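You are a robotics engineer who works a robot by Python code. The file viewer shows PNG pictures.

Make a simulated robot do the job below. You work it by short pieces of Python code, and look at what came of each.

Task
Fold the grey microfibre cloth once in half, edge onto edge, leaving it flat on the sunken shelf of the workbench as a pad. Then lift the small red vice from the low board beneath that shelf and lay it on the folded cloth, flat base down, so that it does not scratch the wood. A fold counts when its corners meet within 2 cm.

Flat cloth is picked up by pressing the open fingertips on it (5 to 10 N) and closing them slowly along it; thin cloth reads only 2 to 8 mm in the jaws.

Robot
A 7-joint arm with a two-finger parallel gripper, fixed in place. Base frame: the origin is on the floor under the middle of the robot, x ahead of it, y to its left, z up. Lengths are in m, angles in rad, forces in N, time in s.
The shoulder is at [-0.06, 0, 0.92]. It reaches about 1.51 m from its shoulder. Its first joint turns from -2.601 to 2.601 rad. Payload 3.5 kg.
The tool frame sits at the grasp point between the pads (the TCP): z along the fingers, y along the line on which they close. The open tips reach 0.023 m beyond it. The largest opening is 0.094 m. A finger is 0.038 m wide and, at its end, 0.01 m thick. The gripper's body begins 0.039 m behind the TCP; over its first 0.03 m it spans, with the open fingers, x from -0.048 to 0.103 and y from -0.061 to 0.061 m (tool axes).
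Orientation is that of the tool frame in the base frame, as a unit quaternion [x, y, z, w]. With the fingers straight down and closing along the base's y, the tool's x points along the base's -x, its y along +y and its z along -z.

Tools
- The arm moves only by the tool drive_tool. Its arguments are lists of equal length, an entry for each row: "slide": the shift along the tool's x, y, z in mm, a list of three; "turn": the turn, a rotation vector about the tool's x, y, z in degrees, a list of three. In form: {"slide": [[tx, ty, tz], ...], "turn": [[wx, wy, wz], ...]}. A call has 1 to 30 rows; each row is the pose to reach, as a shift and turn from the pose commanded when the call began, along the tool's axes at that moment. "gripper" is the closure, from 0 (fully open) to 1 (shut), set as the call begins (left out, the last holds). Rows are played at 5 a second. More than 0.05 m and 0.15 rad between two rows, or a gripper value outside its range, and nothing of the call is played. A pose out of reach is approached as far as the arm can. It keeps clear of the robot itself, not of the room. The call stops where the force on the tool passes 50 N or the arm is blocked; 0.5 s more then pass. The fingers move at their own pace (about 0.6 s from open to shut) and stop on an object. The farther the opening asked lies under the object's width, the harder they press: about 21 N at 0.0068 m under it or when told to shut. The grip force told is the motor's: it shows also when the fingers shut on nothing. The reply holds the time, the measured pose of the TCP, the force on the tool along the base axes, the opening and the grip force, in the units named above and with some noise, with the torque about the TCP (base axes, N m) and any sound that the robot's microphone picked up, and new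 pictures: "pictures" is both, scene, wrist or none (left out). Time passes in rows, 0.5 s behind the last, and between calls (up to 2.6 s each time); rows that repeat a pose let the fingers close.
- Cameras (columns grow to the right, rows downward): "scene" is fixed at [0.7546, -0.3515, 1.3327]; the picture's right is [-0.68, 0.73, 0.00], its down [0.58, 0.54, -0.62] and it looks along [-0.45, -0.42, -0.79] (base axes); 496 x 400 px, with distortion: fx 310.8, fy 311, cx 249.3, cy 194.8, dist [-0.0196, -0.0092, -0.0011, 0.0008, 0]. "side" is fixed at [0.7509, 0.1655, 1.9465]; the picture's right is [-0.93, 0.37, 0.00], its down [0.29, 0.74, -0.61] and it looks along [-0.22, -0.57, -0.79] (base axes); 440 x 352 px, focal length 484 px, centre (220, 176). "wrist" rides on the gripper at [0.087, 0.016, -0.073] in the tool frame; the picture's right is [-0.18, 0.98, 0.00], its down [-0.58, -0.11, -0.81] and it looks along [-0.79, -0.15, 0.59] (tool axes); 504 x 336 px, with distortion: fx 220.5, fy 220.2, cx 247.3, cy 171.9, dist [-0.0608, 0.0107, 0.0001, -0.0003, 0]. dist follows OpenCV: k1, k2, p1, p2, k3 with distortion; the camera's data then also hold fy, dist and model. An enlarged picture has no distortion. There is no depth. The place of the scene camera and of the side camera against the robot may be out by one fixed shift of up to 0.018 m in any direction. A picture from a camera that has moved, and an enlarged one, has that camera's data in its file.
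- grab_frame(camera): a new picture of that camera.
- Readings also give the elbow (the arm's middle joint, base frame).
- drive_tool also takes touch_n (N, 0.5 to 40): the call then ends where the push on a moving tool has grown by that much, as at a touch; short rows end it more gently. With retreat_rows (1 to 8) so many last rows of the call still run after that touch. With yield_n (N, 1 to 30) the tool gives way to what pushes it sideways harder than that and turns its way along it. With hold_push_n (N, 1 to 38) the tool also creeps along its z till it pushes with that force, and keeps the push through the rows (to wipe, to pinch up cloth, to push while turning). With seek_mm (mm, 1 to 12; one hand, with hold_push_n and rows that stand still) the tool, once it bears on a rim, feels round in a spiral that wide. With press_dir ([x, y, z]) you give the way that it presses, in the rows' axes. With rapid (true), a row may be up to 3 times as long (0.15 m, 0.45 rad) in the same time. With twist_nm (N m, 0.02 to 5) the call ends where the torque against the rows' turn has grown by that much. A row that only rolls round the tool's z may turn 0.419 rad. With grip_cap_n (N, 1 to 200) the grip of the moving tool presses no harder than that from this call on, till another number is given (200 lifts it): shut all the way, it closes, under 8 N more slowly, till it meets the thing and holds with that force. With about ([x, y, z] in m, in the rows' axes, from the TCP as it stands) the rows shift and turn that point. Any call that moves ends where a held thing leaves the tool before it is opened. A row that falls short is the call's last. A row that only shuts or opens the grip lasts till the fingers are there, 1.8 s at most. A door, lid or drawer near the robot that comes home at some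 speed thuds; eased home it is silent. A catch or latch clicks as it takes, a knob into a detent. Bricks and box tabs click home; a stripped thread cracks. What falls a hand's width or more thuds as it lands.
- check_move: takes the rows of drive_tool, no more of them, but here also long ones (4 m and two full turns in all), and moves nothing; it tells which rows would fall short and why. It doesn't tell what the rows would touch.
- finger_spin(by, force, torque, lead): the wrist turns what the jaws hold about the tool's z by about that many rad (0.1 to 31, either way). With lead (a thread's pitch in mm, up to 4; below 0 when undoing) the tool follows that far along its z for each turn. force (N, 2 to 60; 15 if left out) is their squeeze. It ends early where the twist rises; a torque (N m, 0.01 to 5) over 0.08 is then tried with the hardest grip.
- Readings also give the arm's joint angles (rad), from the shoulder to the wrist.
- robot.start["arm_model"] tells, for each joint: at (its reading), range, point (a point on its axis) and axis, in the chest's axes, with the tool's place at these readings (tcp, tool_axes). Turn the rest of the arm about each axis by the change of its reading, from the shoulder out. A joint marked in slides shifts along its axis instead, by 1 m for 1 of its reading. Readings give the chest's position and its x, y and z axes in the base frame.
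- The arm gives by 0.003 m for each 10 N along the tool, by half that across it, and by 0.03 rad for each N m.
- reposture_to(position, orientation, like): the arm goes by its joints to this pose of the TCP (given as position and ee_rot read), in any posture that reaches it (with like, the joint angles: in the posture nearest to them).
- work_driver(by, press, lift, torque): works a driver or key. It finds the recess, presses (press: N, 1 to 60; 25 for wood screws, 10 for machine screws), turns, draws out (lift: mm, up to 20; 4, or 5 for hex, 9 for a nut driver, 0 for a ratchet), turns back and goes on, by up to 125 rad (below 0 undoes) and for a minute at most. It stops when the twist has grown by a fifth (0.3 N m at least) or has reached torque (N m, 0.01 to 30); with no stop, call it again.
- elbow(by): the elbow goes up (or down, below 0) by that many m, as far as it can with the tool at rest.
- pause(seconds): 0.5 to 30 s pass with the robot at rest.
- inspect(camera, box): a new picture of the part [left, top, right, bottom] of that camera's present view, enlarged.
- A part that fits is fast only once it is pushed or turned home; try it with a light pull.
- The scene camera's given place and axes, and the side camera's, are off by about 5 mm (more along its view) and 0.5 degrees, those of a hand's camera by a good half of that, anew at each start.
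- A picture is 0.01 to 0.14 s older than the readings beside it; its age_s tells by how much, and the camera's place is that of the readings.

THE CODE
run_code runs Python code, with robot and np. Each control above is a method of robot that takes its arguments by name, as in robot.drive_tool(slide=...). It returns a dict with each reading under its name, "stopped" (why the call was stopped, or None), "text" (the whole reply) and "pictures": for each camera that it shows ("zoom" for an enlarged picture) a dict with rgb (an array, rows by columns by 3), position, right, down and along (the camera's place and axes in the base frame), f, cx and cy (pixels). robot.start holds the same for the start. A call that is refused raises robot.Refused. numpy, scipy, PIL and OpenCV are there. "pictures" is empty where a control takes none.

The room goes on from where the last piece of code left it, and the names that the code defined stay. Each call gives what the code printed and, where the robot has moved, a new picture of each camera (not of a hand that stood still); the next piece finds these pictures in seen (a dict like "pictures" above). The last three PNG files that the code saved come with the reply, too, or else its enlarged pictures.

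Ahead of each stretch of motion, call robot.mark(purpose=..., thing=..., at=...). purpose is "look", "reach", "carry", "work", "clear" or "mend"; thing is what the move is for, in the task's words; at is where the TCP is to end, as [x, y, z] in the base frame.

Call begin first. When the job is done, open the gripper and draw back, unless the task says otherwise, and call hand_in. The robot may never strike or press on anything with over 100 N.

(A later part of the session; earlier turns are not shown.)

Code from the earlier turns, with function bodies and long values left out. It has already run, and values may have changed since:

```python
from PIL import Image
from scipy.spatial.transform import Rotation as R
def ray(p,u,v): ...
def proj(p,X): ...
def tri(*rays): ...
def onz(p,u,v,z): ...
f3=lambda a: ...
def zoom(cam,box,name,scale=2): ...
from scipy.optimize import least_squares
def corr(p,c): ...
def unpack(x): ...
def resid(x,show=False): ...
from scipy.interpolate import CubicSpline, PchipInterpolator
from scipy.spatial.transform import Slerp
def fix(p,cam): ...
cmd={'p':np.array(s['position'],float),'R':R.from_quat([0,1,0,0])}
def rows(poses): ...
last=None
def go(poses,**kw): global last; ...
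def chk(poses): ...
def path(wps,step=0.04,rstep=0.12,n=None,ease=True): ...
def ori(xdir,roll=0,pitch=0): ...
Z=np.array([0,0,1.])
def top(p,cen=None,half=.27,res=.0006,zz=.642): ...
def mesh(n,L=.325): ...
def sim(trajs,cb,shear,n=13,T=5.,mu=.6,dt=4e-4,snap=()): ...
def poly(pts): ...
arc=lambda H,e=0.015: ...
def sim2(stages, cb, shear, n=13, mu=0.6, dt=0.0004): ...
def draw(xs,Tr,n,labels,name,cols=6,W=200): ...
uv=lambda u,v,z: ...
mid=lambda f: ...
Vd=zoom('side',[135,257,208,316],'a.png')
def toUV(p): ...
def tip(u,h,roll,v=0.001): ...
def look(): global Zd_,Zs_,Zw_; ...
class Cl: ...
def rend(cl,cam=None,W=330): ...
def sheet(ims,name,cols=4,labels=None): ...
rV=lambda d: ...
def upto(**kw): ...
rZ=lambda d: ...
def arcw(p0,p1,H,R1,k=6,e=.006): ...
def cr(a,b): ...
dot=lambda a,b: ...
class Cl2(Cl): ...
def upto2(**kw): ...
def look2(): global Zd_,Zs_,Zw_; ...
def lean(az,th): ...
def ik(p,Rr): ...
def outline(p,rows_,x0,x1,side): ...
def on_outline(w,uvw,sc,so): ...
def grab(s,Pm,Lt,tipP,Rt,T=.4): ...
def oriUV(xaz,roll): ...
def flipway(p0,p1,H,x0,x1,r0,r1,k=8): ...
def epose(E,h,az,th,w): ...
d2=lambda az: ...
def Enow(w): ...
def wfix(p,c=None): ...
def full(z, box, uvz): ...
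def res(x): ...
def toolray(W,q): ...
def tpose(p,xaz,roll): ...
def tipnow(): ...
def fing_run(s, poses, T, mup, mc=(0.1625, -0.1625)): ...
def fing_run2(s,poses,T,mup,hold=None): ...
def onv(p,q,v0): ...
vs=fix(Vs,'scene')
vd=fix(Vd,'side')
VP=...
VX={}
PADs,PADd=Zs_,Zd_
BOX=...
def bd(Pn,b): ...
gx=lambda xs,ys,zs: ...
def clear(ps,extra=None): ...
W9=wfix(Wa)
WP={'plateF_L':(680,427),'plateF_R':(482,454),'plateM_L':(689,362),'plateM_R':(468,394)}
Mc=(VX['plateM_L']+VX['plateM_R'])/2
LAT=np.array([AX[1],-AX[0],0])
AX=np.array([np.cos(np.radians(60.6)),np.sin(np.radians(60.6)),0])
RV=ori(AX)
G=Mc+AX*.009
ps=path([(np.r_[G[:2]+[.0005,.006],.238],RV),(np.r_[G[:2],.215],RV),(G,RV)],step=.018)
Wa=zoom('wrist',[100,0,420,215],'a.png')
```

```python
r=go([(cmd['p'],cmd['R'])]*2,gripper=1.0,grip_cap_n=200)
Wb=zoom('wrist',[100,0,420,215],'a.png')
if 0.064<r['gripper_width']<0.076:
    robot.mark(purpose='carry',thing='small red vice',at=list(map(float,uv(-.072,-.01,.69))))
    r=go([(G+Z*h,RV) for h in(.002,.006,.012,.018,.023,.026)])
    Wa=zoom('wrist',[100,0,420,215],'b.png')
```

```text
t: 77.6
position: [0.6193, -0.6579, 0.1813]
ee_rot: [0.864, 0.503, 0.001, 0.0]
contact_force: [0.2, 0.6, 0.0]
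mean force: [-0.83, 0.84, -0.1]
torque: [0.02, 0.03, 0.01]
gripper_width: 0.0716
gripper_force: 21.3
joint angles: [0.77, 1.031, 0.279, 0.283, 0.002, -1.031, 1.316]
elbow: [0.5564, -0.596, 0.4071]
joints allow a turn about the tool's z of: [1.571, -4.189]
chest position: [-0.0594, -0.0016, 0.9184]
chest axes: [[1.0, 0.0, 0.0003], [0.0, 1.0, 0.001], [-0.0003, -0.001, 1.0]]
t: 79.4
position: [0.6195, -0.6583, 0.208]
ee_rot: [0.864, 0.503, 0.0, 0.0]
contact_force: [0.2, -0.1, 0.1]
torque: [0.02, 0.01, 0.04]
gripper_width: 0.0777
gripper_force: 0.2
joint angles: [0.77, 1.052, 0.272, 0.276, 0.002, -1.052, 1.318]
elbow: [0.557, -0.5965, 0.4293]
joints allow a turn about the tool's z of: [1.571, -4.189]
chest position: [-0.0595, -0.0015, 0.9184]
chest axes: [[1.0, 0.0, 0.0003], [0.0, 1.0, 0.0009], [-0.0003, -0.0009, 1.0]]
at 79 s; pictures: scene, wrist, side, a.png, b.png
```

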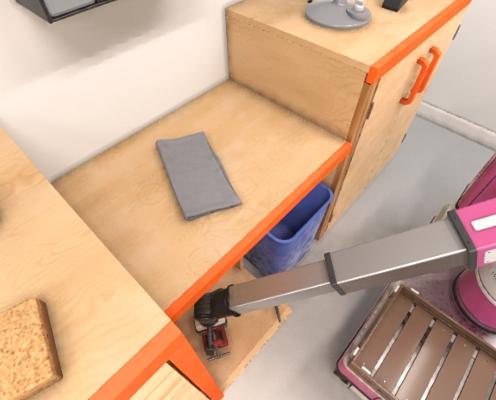

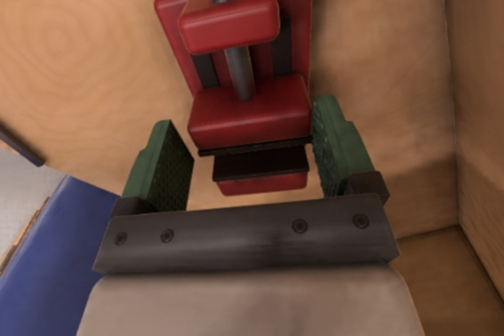

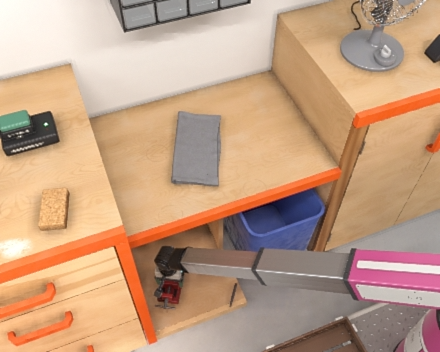

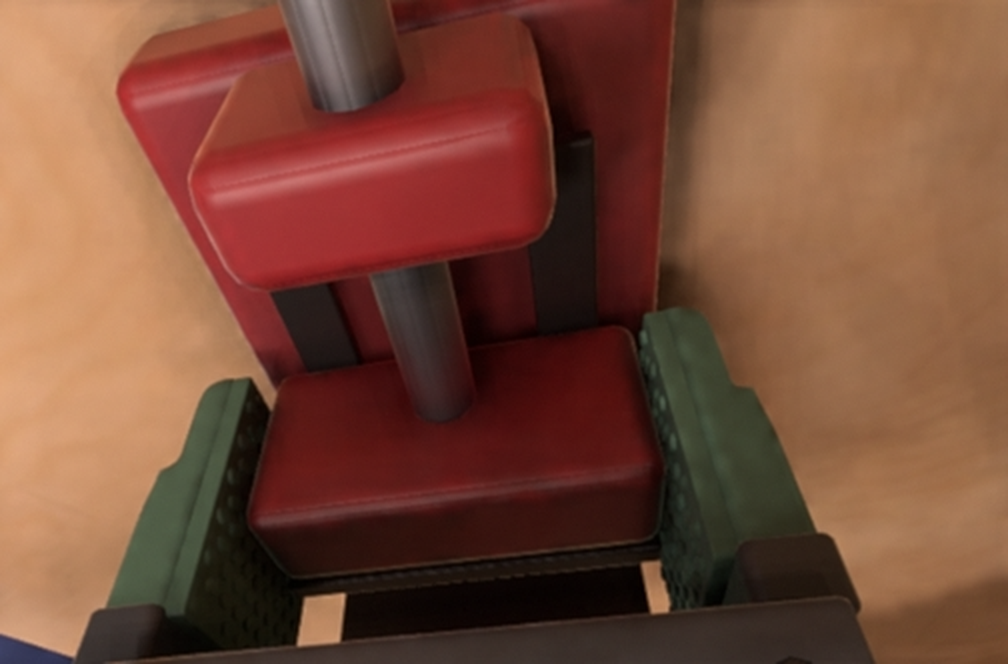

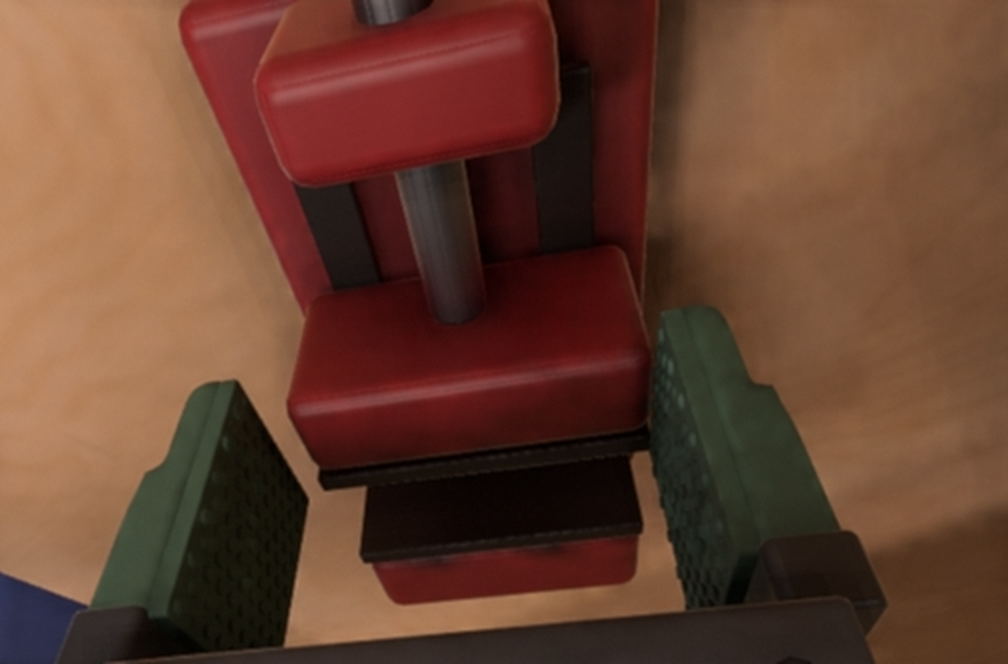

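```python
print({k:v for k,v in last.items() if k not in('pictures','text')})
r=robot.pause(seconds=.5);print(r['text'])
Wa=zoom('wrist',[100,0,420,215],'b.png');W10=wfix(Wa)
print(proj(W10,np.array([VX[k] for k in('plateF_L','plateF_R','plateM_L','plateM_R')])))
```

```text
{'stopped': None, 't': 79.4, 'position': [0.6195, -0.6583, 0.208], 'ee_rot': [0.864, 0.503, 0.0, 0.0], 'contact_force': [0.2, -0.1, 0.1], 'torque': [0.02, 0.01, 0.04], 'gripper_width': 0.0777, 'gripper_force': 0.2, 'joint angles': [0.77, 1.052, 0.272, 0.276, 0.002, -1.052, 1.318], 'elbow': [0.557, -0.5965, 0.4293], "joints allow a turn about the tool's z of": [1.571, -4.189], 'chest position': [-0.0595, -0.0015, 0.9184], 'chest axes': [[1.0, 0.0, 0.0003], [0.0, 1.0, 0.0009], [-0.0003, -0.0009, 1.0]]}
t: 80.0
position: [0.6194, -0.658, 0.2077]
ee_rot: [0.864, 0.504, 0.002, 0.0]
contact_force: [1.4, 1.0, 0.4]
mean force: [1.71, -0.82, 0.25]
torque: [-0.05, -0.06, 0.01]
gripper_width: 0.0718
gripper_force: 21.4
joint angles: [0.77, 1.052, 0.272, 0.276, 0.003, -1.052, 1.316]
elbow: [0.557, -0.5965, 0.4293]
chest position: [-0.0594, -0.0016, 0.9184]
chest axes: [[1.0, 0.0, 0.0003], [0.0, 1.0, 0.001], [-0.0003, -0.001, 1.0]]
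[[621.0464 539.3429]
 [340.9754 570.1038]
 [625.0028 455.8666]
 [296.0103 497.0788]]
at 80 s; pictures: scene, wrist, side, b.png
```

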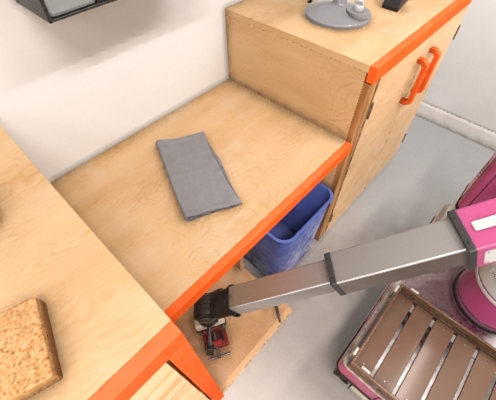

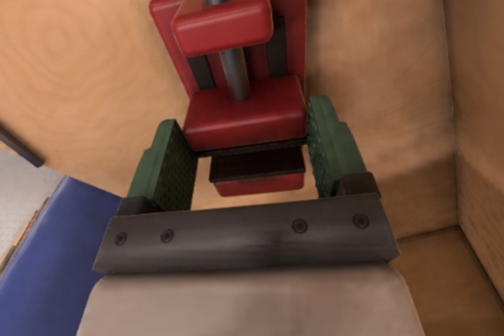

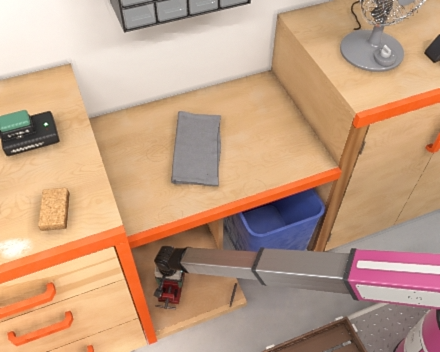

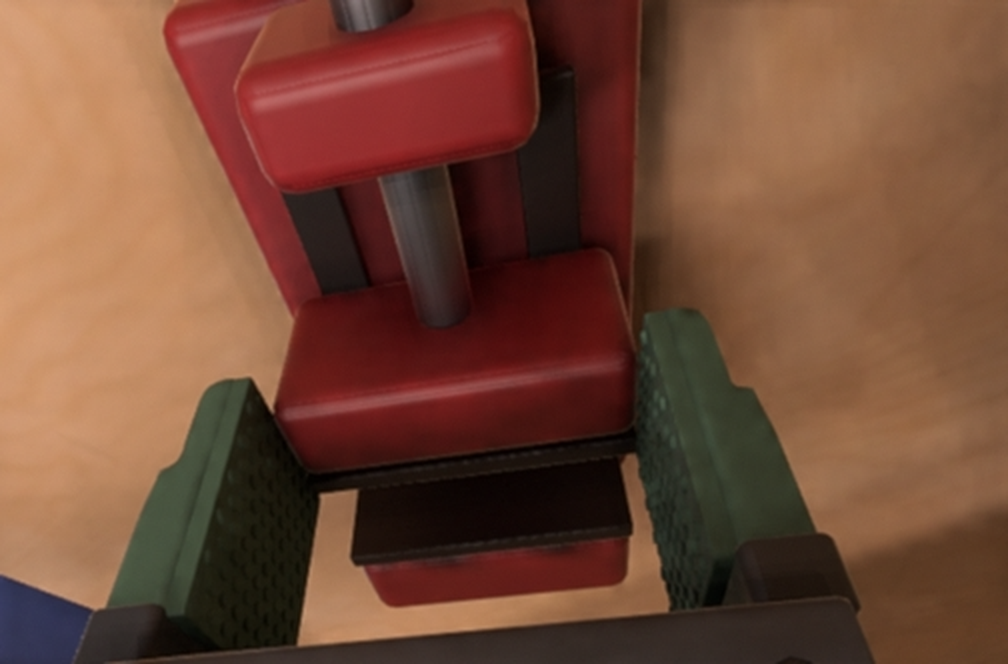

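```python
robot.mark(purpose='mend',thing='small red vice',at=list(map(float,G)))
r=go([(cmd['p'],RV)]+[(G+Z*h,RV) for h in(.022,.014,.006,.001,0)],gripper=0.08)
r=go([(cmd['p'],cmd['R'])]*3,gripper=1.0)
Wb=zoom('wrist',[100,0,420,215],'a.png')
r=go([(G+Z*h,RV) for h in(.002,.005,.008,.010,.010,.010)])
Wa=zoom('wrist',[100,0,420,215],'b.png')
```

```text
t: 81.5
position: [0.6204, -0.6575, 0.182]
ee_rot: [0.864, 0.504, 0.002, 0.0]
contact_force: [-0.6, -0.4, 0.0]
torque: [-0.01, -0.03, 0.01]
gripper_width: 0.0867
gripper_force: 0.1
joint angles: [0.77, 1.033, 0.279, 0.283, 0.003, -1.031, 1.316]
elbow: [0.5595, -0.599, 0.4056]
joints allow a turn about the tool's z of: [1.571, -4.189]
chest position: [-0.0595, -0.0015, 0.9184]
chest axes: [[1.0, 0.0, 0.0003], [0.0, 1.0, 0.0009], [-0.0003, -0.0009, 1.0]]
t: 82.5
position: [0.6205, -0.6577, 0.1818]
ee_rot: [0.864, 0.503, 0.001, 0.001]
contact_force: [-0.2, -0.2, -0.2]
mean force: [0.01, 0.36, 0.36]
torque: [0.0, -0.03, 0.02]
gripper_width: 0.0722
gripper_force: 21.2
joint angles: [0.77, 1.033, 0.279, 0.283, 0.002, -1.031, 1.318]
elbow: [0.5595, -0.599, 0.4056]
joints allow a turn about the tool's z of: [1.571, -4.189]
chest position: [-0.0594, -0.0016, 0.9184]
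chest axes: [[1.0, 0.0, 0.0003], [0.0, 1.0, 0.001], [-0.0003, -0.001, 1.0]]
t: 83.8
position: [0.6197, -0.6576, 0.1849]
ee_rot: [0.864, 0.503, 0.002, -0.001]
contact_force: [0.1, 0.0, -19.0]
mean force: [-0.2, -0.01, -19.13]
torque: [0.08, -0.02, 0.0]
gripper_width: 0.0722
gripper_force: 20.7
joint angles: [0.77, 1.037, 0.278, 0.281, 0.003, -1.035, 1.316]
elbow: [0.5585, -0.5982, 0.4101]
joints allow a turn about the tool's z of: [1.571, -4.189]
chest position: [-0.0592, -0.0022, 0.9183]
chest axes: [[1.0, 0.0, -0.0001], [0.0, 1.0, 0.0016], [0.0001, -0.0016, 1.0]]
at 84 s; pictures: scene, wrist, side, a.png, b.png
```

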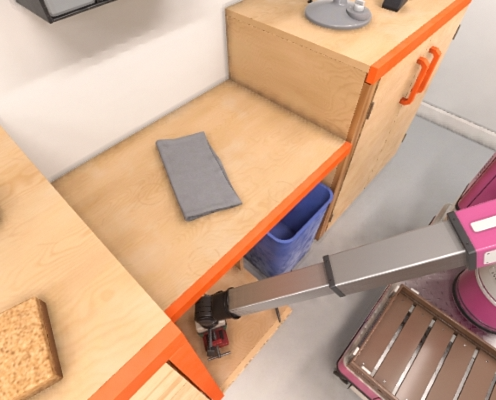

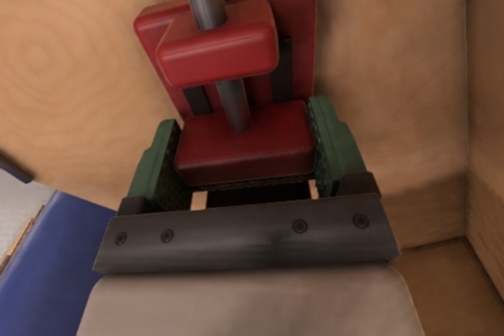

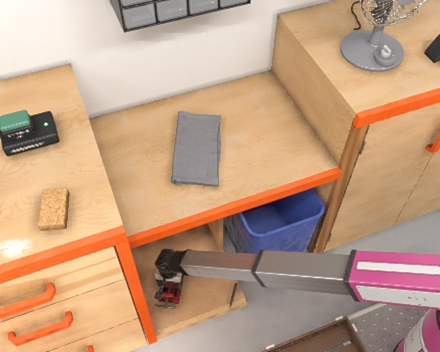

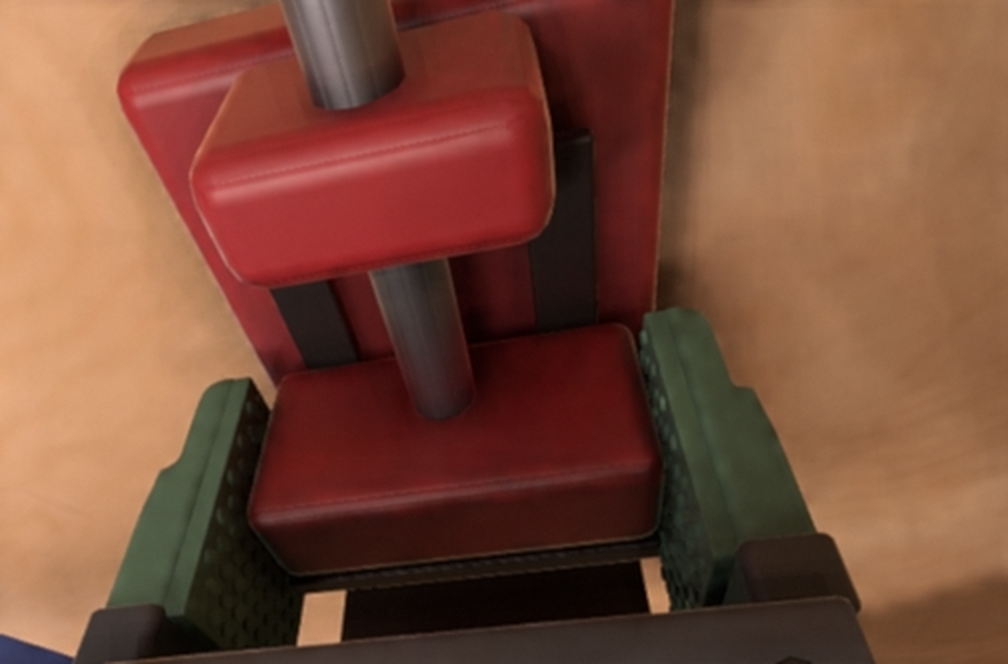

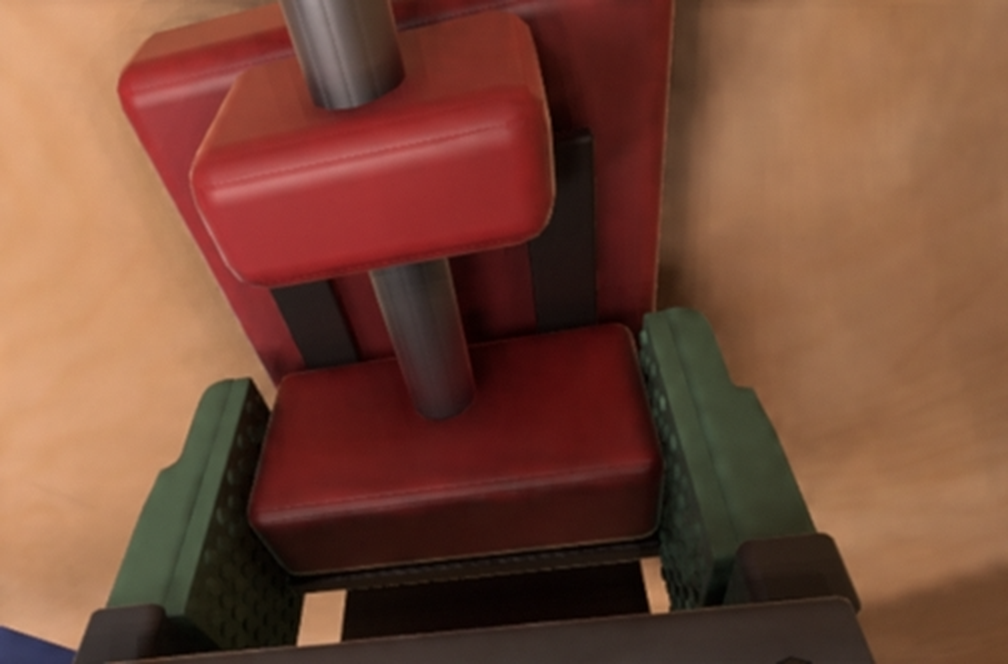

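```python
cmd['p']=G+Z*.010;cmd['R']=RV
def gol(poses,**kw):
    global last
    sl,tu=rows(poses);r=robot.drive_tool(slide=sl,turn=tu,**kw);last=r
    if r['stopped'] is None: cmd['p']=np.array(poses[-1][0],float);cmd['R']=poses[-1][1]
    print(r['text']);return r
VICE=gx([-.066,.068],[-.043,.043],[.044,-.012]);VICE=np.r_[VICE,gx([.11],[-.042,.042],[.01,0])]
robot.mark(purpose='carry',thing='small red vice',at=list(map(float,uv(-.072,-.01,.69))))
ps=path([(G+[-.001,.004,.02],RV),(G+[-.008,.03,.028],RV),(G+[-.018,.075,.03],RV)],step=.012);print(len(ps),clear(ps,VICE))
r=gol(ps)
Wa=zoom('wrist',[100,0,420,215],'b.png')
```

```text
10 {'shelf': np.float64(0.088), 'left': np.float64(0.026), 'right': np.float64(0.353), 'board': np.float64(0.012)}
t: 86.2
position: [0.6025, -0.5818, 0.2121]
ee_rot: [0.864, 0.503, 0.002, 0.0]
contact_force: [-0.4, 0.0, -18.6]
torque: [0.02, -0.05, -0.01]
gripper_width: 0.0722
gripper_force: 21.0
joint angles: [0.723, 1.026, 0.244, 0.248, 0.003, -1.025, 1.363]
elbow: [0.5348, -0.5276, 0.4377]
joints allow a turn about the tool's z of: [1.571, -4.363]
chest position: [-0.0592, -0.002, 0.9183]
chest axes: [[1.0, 0.0, 0.0], [0.0, 1.0, 0.0014], [0.0, -0.0014, 1.0]]
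at 86 s; pictures: scene, wrist, side, b.png
```

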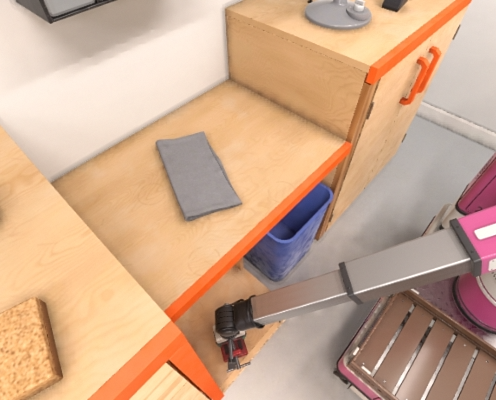

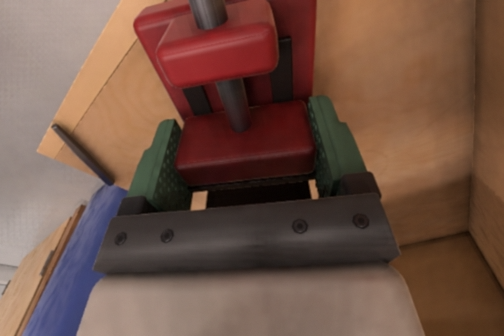

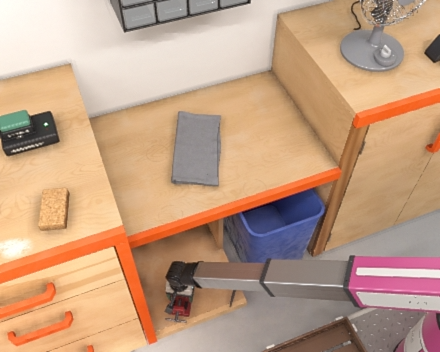

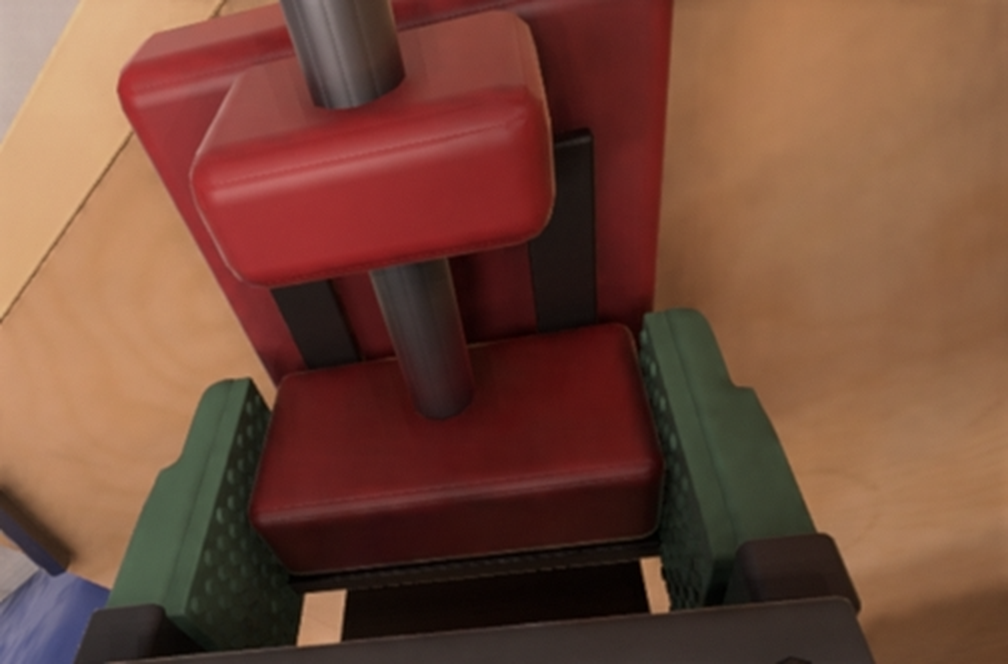

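```python
for q in((283,625),(310,340),(338,62),(660,340),(692,340)):print(toUV(onz(PADd,*q,.649)))
RP=ori([np.cos(np.radians(66.6)),np.sin(np.radians(66.6))]);PL=uv(-.070,-.003,.692)
way=[(np.array([.56,-.505,.30]),RV),(np.array([.525,-.485,.50]),RV),(np.array([.495,-.492,.69]),RV),(np.array([.475,-.565,.745]),RV),(np.array([.435,-.77,.745]),RP),(PL+Z*.03,RP)]
P_=np.array([cmd['p']]+[w_[0] for w_ in way]);t_=np.r_[0,np.cumsum(np.linalg.norm(np.diff(P_,axis=0),axis=1))];sp=PchipInterpolator(t_,P_);sl=Slerp(t_,R.concatenate([cmd['R']]+[w_[1] for w_ in way]))
wt=np.ones(30);wt[:4]=[.2,.45,.7,.9];wt[-5:]=[.9,.75,.55,.35,.15];tt=np.clip(np.cumsum(wt)/wt.sum()*t_[-1],0,t_[-1]);ps=[(sp(x_),sl(x_)) for x_ in tt]
Pq=np.array([cmd['p']]+[p for p,_ in ps]);print(np.linalg.norm(np.diff(Pq,axis=0),axis=1).max(),np.linalg.norm(np.diff(Pq,2,axis=0),axis=1).max()/.04,clear(ps[:-4],VICE),clear(ps,VICE));chk(ps)
```

```text
[0.0146 0.1468 0.649 ]
[ 0.0114 -0.005   0.649 ]
[ 0.0072 -0.1708  0.649 ]
[-0.1376 -0.0044  0.649 ]
[-0.1512 -0.0044  0.649 ]
0.04261334362652723 0.4595997362058791 {'shelf': np.float64(0.042), 'left': np.float64(0.047), 'right': np.float64(0.212), 'board': np.float64(0.032)} {'shelf': np.float64(0.037), 'left': np.float64(0.047), 'right': np.float64(0.187), 'board': np.float64(0.032)}
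every row is in reach
at 86 s; pictures: scene, wrist, side
```

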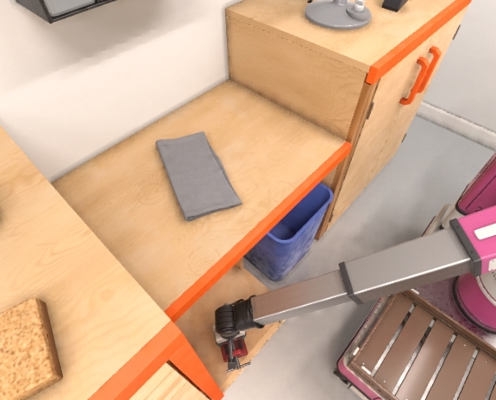

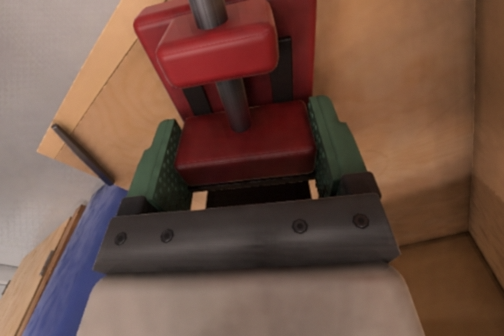

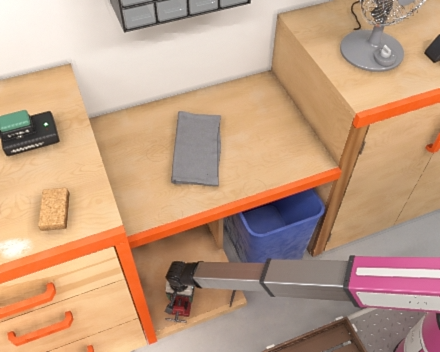

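```python
r=gol(ps)
look2();Wa=zoom('wrist',[0,0,504,230],'c.png')
```

```text
t: 92.6
position: [0.4062, -0.8921, 0.7235]
ee_rot: [0.836, 0.548, 0.002, -0.003]
contact_force: [0.4, 1.6, -12.4]
torque: [0.13, -0.05, 0.01]
gripper_width: 0.0721
gripper_force: 21.4
joint angles: [1.089, 1.55, 0.232, 0.236, 0.002, -1.555, 0.895]
elbow: [0.3594, -0.8035, 0.9]
joints allow a turn about the tool's z of: [2.094, -3.84]
chest position: [-0.0603, -0.0034, 0.9192]
chest axes: [[1.0, 0.0, 0.0003], [0.0, 1.0, 0.0019], [-0.0003, -0.0019, 1.0]]
at 93 s; pictures: scene, wrist, side, a.png, b.png, c.png
```

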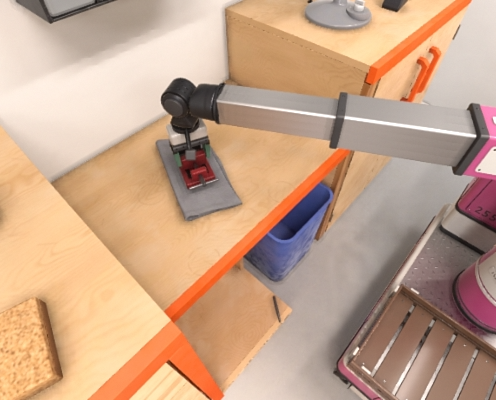

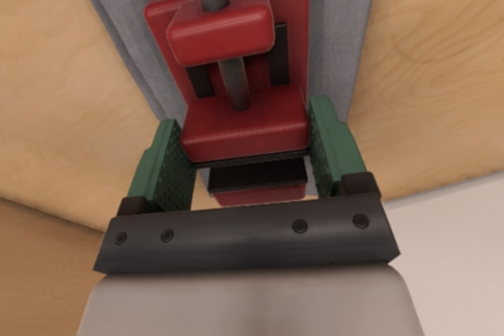

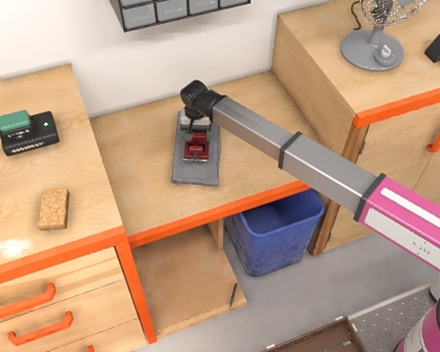

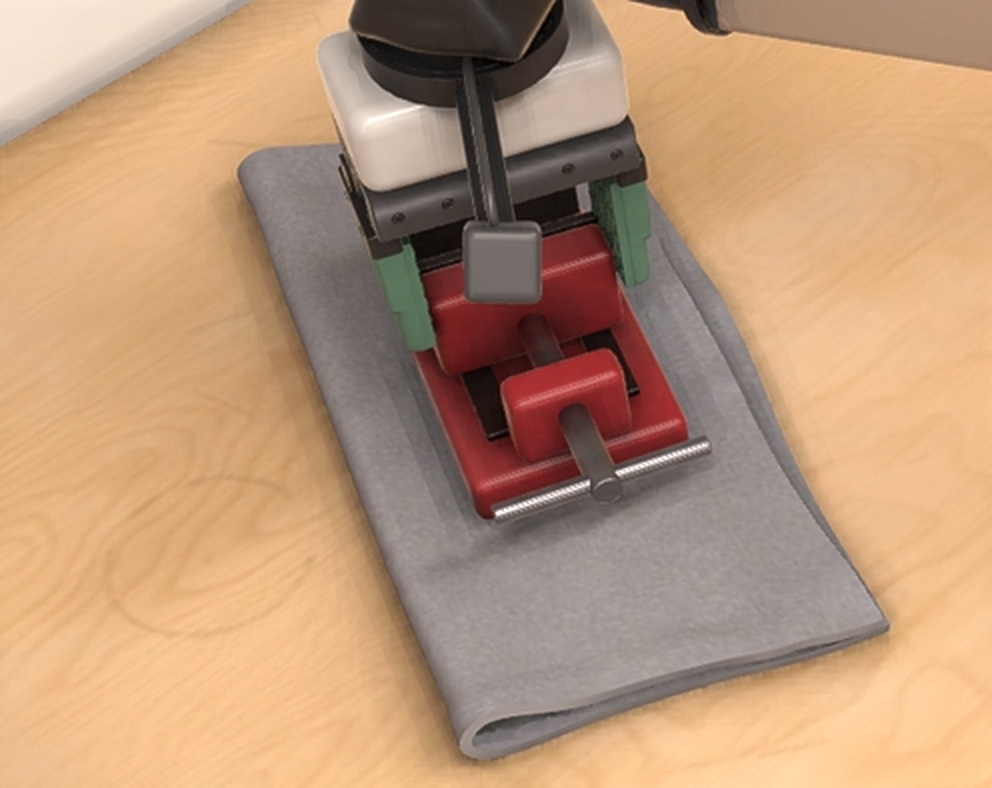

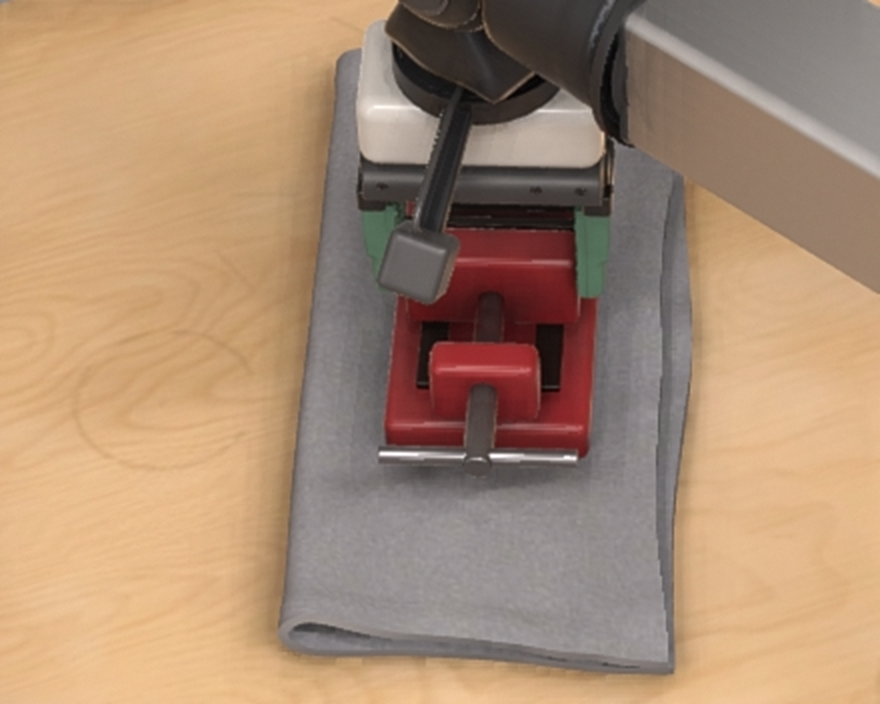

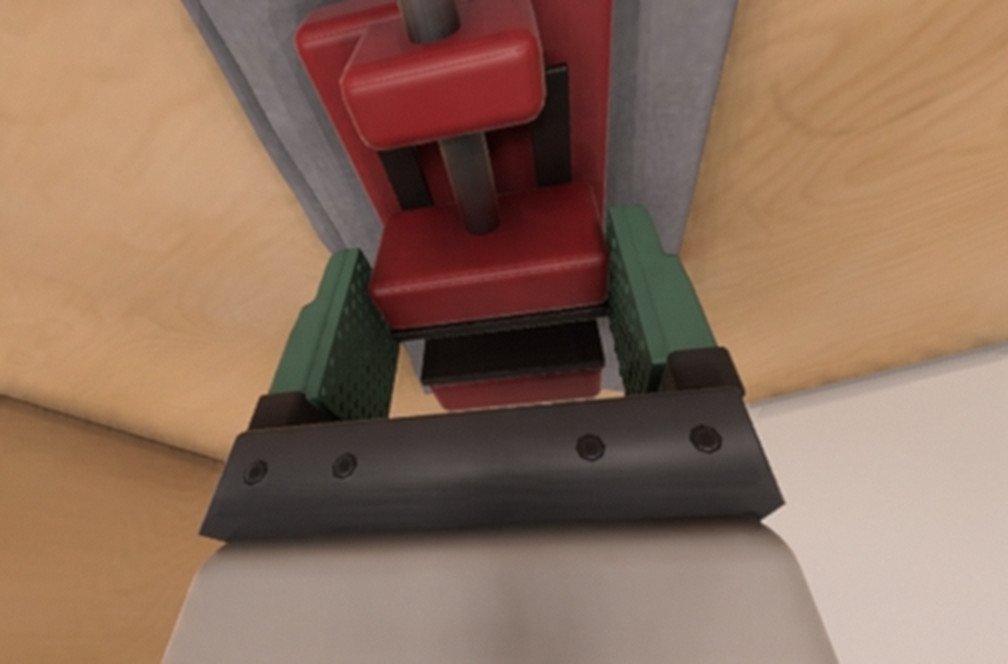

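```python
MP={'pM_L':(0,.0355,.193),'pM_R':(0,-.0355,.193),'pF_L':(-.031,.0355,.193),'pF_R':(-.031,-.0355,.193),'r_L':(.057,.029,.156),'r_R':(.057,-.029,.156),'T_L':(.1105,.04,.172),'T_R':(.1105,-.04,.172)}
MP={k:np.array([a,-b,c-.139]) for k,(a,b,c) in MP.items()}
def vpose(obs,x0):
    f=lambda x:np.concatenate([(proj(p,x[:3]+R.from_rotvec(x[3:]).apply(MP[k]))[0]-q)/sg for p,k,q,sg in obs])
    o=least_squares(f,x0);Rv=R.from_rotvec(o.x[3:]);print('res',np.round(o.fun,1));print('yaw,pitch,roll',Rv.as_euler('ZYX',degrees=True))
    for c in((-.056,.042),(-.056,-.042),(.076,.042),(.076,-.042)):print(c,toUV(o.x[:3]+Rv.apply([c[0],c[1],0])))
    return o.x
w=wfix(Wa)
xv=vpose([(w,'pM_R',(391,338),3),(w,'pM_L',(608,315),3),(w,'pF_R',(421,385),3),(w,'pF_L',(603,365),3),(w,'r_L',(567,66),3),(Zs_,'T_L',(494,514),4),(Zs_,'T_R',(709,444),4),(Zs_,'r_L',(488,437),3),(Zs_,'r_R',(638,391),3),(Zd_,'T_L',(379,455),4),(Zd_,'T_R',(577,457),4),(Zd_,'r_L',(417,386),3),(Zd_,'r_R',(561,389),3)],np.r_[PL[:2],.66,0,0,1.16])
```

```text
res [ 0.6 -0.6 -0.2 -1.2  0.  -0.7 -0.2  0.1  0.8 -0.6  0.3  0.5  0.1  1.
  1.2 -1.7  0.6 -1.7 -0.5  0.  -0.3  1.1  0.5 -1.7 -0.8 -1.3]
yaw,pitch,roll [65.646  -0.2651  0.6873]
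(-0.056, 0.042) [-0.1149 -0.0669  0.6603]
(-0.056, -0.042) [-0.031  -0.0714  0.6593]
(0.076, 0.042) [-0.1078  0.0649  0.6609]
(0.076, -0.042) [-0.024   0.0604  0.6599]
at 93 s; pictures: none, as the robot has not moved
```

```python
robot.mark(purpose='carry',thing='small red vice',at=list(map(float,np.r_[PL[:2],.711])))
pc=cmd['p'].copy()
r=gol([(pc-Z*h,RP) for h in(.003,.006,.009,.012,.015,.018,.021)],touch_n=12)
Wa=zoom('wrist',[0,0,504,230],'c.png')
```

```text
t: 93.9
position: [0.406, -0.8925, 0.7231]
ee_rot: [0.836, 0.548, 0.003, -0.004]
contact_force: [0.7, 0.8, -11.2]
torque: [0.1, -0.04, 0.0]
gripper_width: 0.0721
gripper_force: 20.7
joint angles: [1.089, 1.548, 0.232, 0.236, 0.005, -1.557, 0.894]
elbow: [0.362, -0.8049, 0.9013]
joints allow a turn about the tool's z of: [2.094, -3.84]
chest position: [-0.0604, -0.0034, 0.9192]
chest axes: [[1.0, 0.0, 0.0003], [0.0, 1.0, 0.0018], [-0.0003, -0.0018, 1.0]]
stopped in row 4: the force on the tool changed by as much as was asked; the commanded pose now lies on the row's line, as far along as the tool got
at 94 s; pictures: scene, wrist, side, c.png
```

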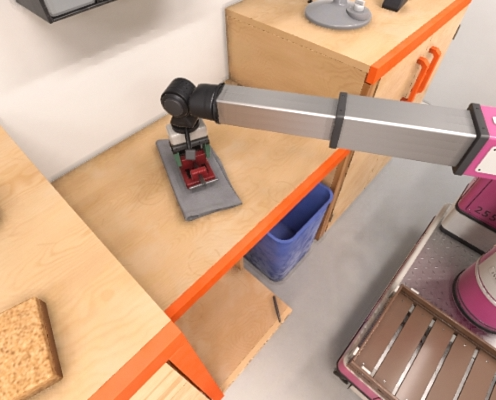

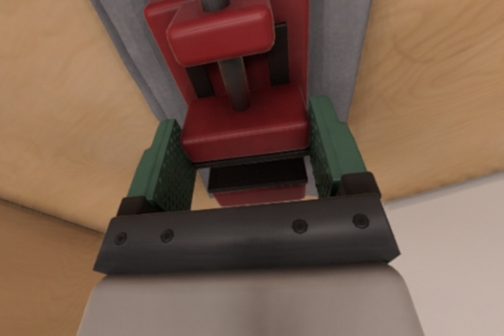

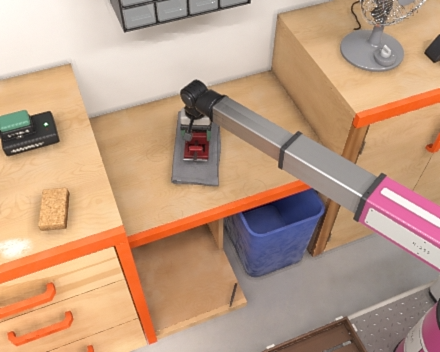

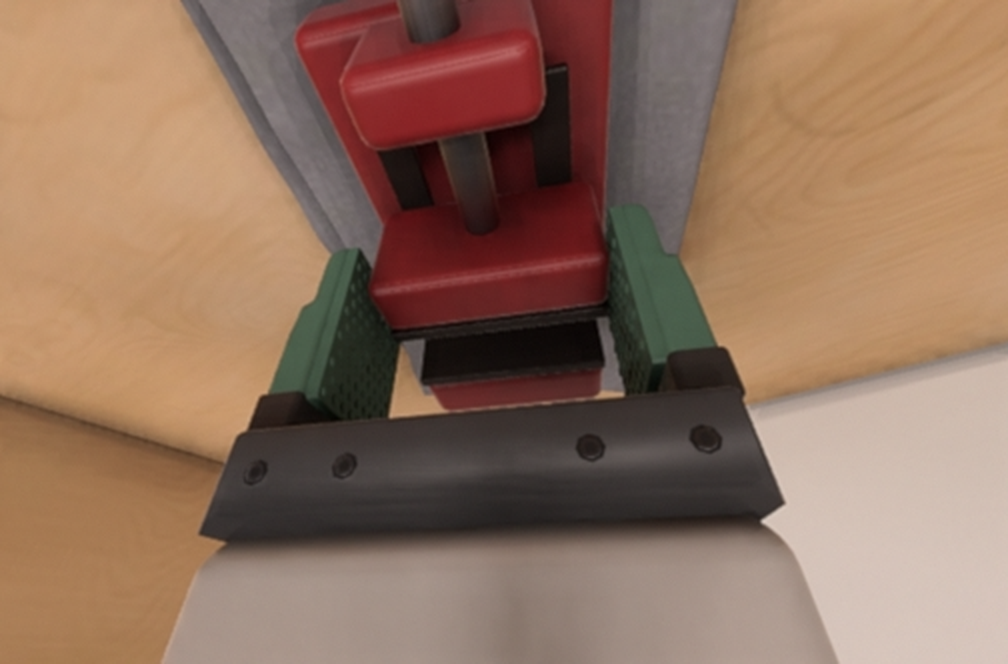

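```python
Sa=fix(zoom('scene',[165,150,235,206],'a.png'),'scene');Da=fix(zoom('side',[165,125,230,177],'b.png'),'side')
Image.fromarray(Vd['rgb'][380:660,220:620]).resize((1000,700),Image.LANCZOS).save('c.png')
```

```text
at 94 s; pictures: a.png, b.png, c.png
```

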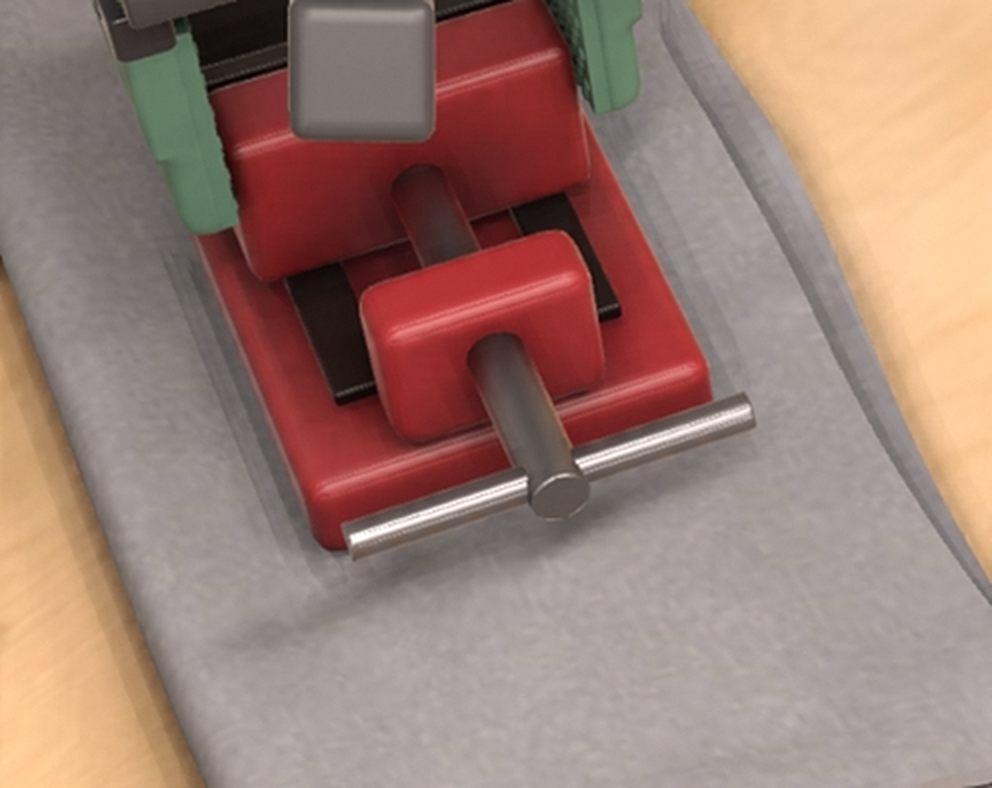

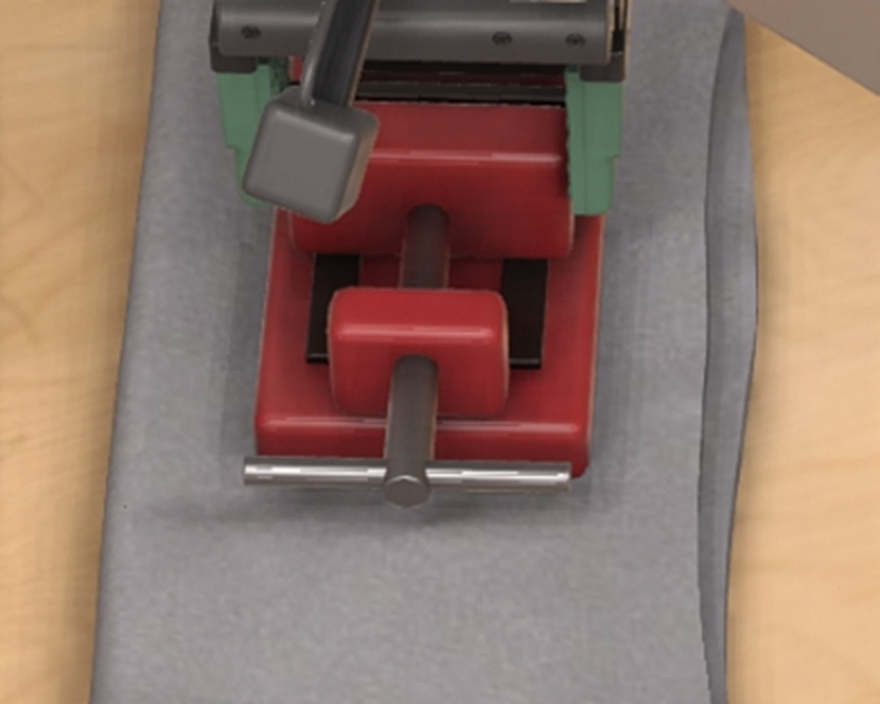

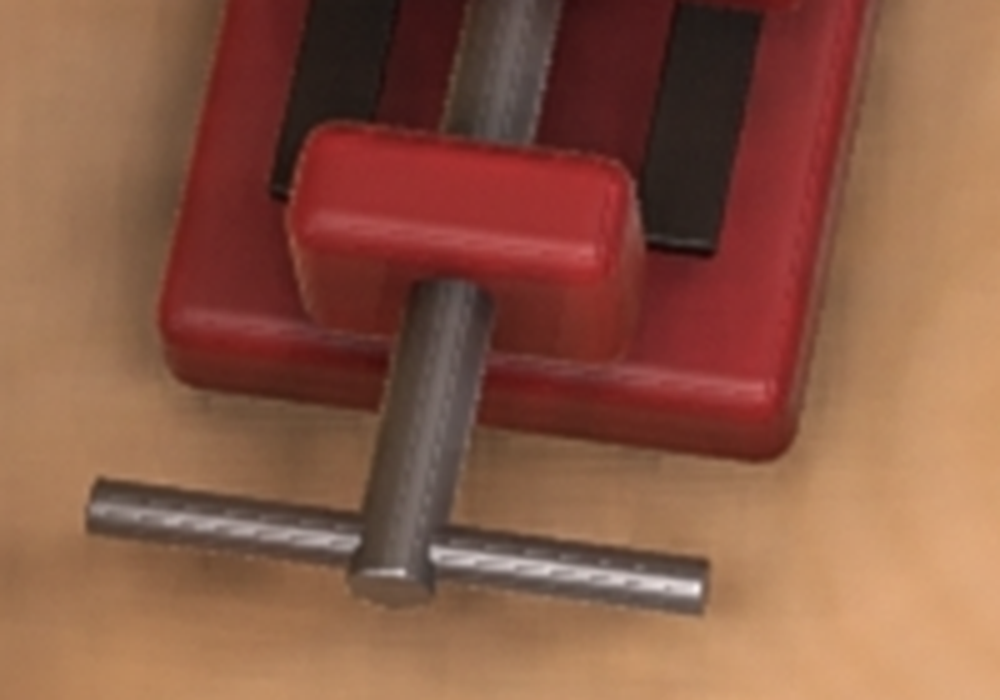

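```python
cmd['p']=np.array(last['position'],float);cmd['R']=RP;pc=cmd['p'].copy()
r=gol([(pc-Z*h,RP) for h in(.002,.0035,.0035)])
if r['contact_force'][2]>-7:
    endp=np.array([.44,-.60,.83])
    robot.mark(purpose='clear',thing='small red vice',at=list(map(float,endp)))
    pc=cmd['p'].copy()
    ps=[(pc,RP),(pc,RP)]+path([(pc+Z*.045,RP),(pc+[.012,.06,.095],RP),(endp,RP)],step=.03)
    r=gol(ps,gripper=0.0)
    look2();Wa=zoom('wrist',[100,0,420,215],'c.png')
```

```text
t: 94.5
position: [0.4072, -0.8912, 0.7222]
ee_rot: [0.837, 0.548, 0.003, -0.001]
contact_force: [1.0, 2.6, -6.0]
torque: [0.2, -0.04, 0.02]
gripper_width: 0.0721
gripper_force: 21.8
joint angles: [1.089, 1.548, 0.232, 0.236, 0.005, -1.552, 0.894]
elbow: [0.3581, -0.8046, 0.8994]
joints allow a turn about the tool's z of: [2.094, -3.84]
chest position: [-0.0604, -0.0031, 0.9192]
chest axes: [[1.0, 0.0, 0.0003], [0.0, 1.0, 0.0015], [-0.0003, -0.0015, 1.0]]
t: 99.7
position: [0.442, -0.6008, 0.8286]
ee_rot: [0.837, 0.547, -0.001, -0.001]
contact_force: [0.5, -0.1, -1.1]
torque: [-0.04, 0.07, 0.0]
gripper_width: 0.0939
gripper_force: 0.0
joint angles: [0.874, 1.676, 0.122, 0.124, -0.002, -1.679, 1.108]
elbow: [0.3802, -0.526, 0.9933]
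joints allow a turn about the tool's z of: [1.745, -4.014]
chest position: [-0.061, -0.0001, 0.9195]
chest axes: [[1.0, -0.0001, 0.0004], [0.0001, 1.0, 0.0008], [-0.0004, -0.0008, 1.0]]
at 100 s; pictures: scene, wrist, side, a.png, b.png, c.png
```

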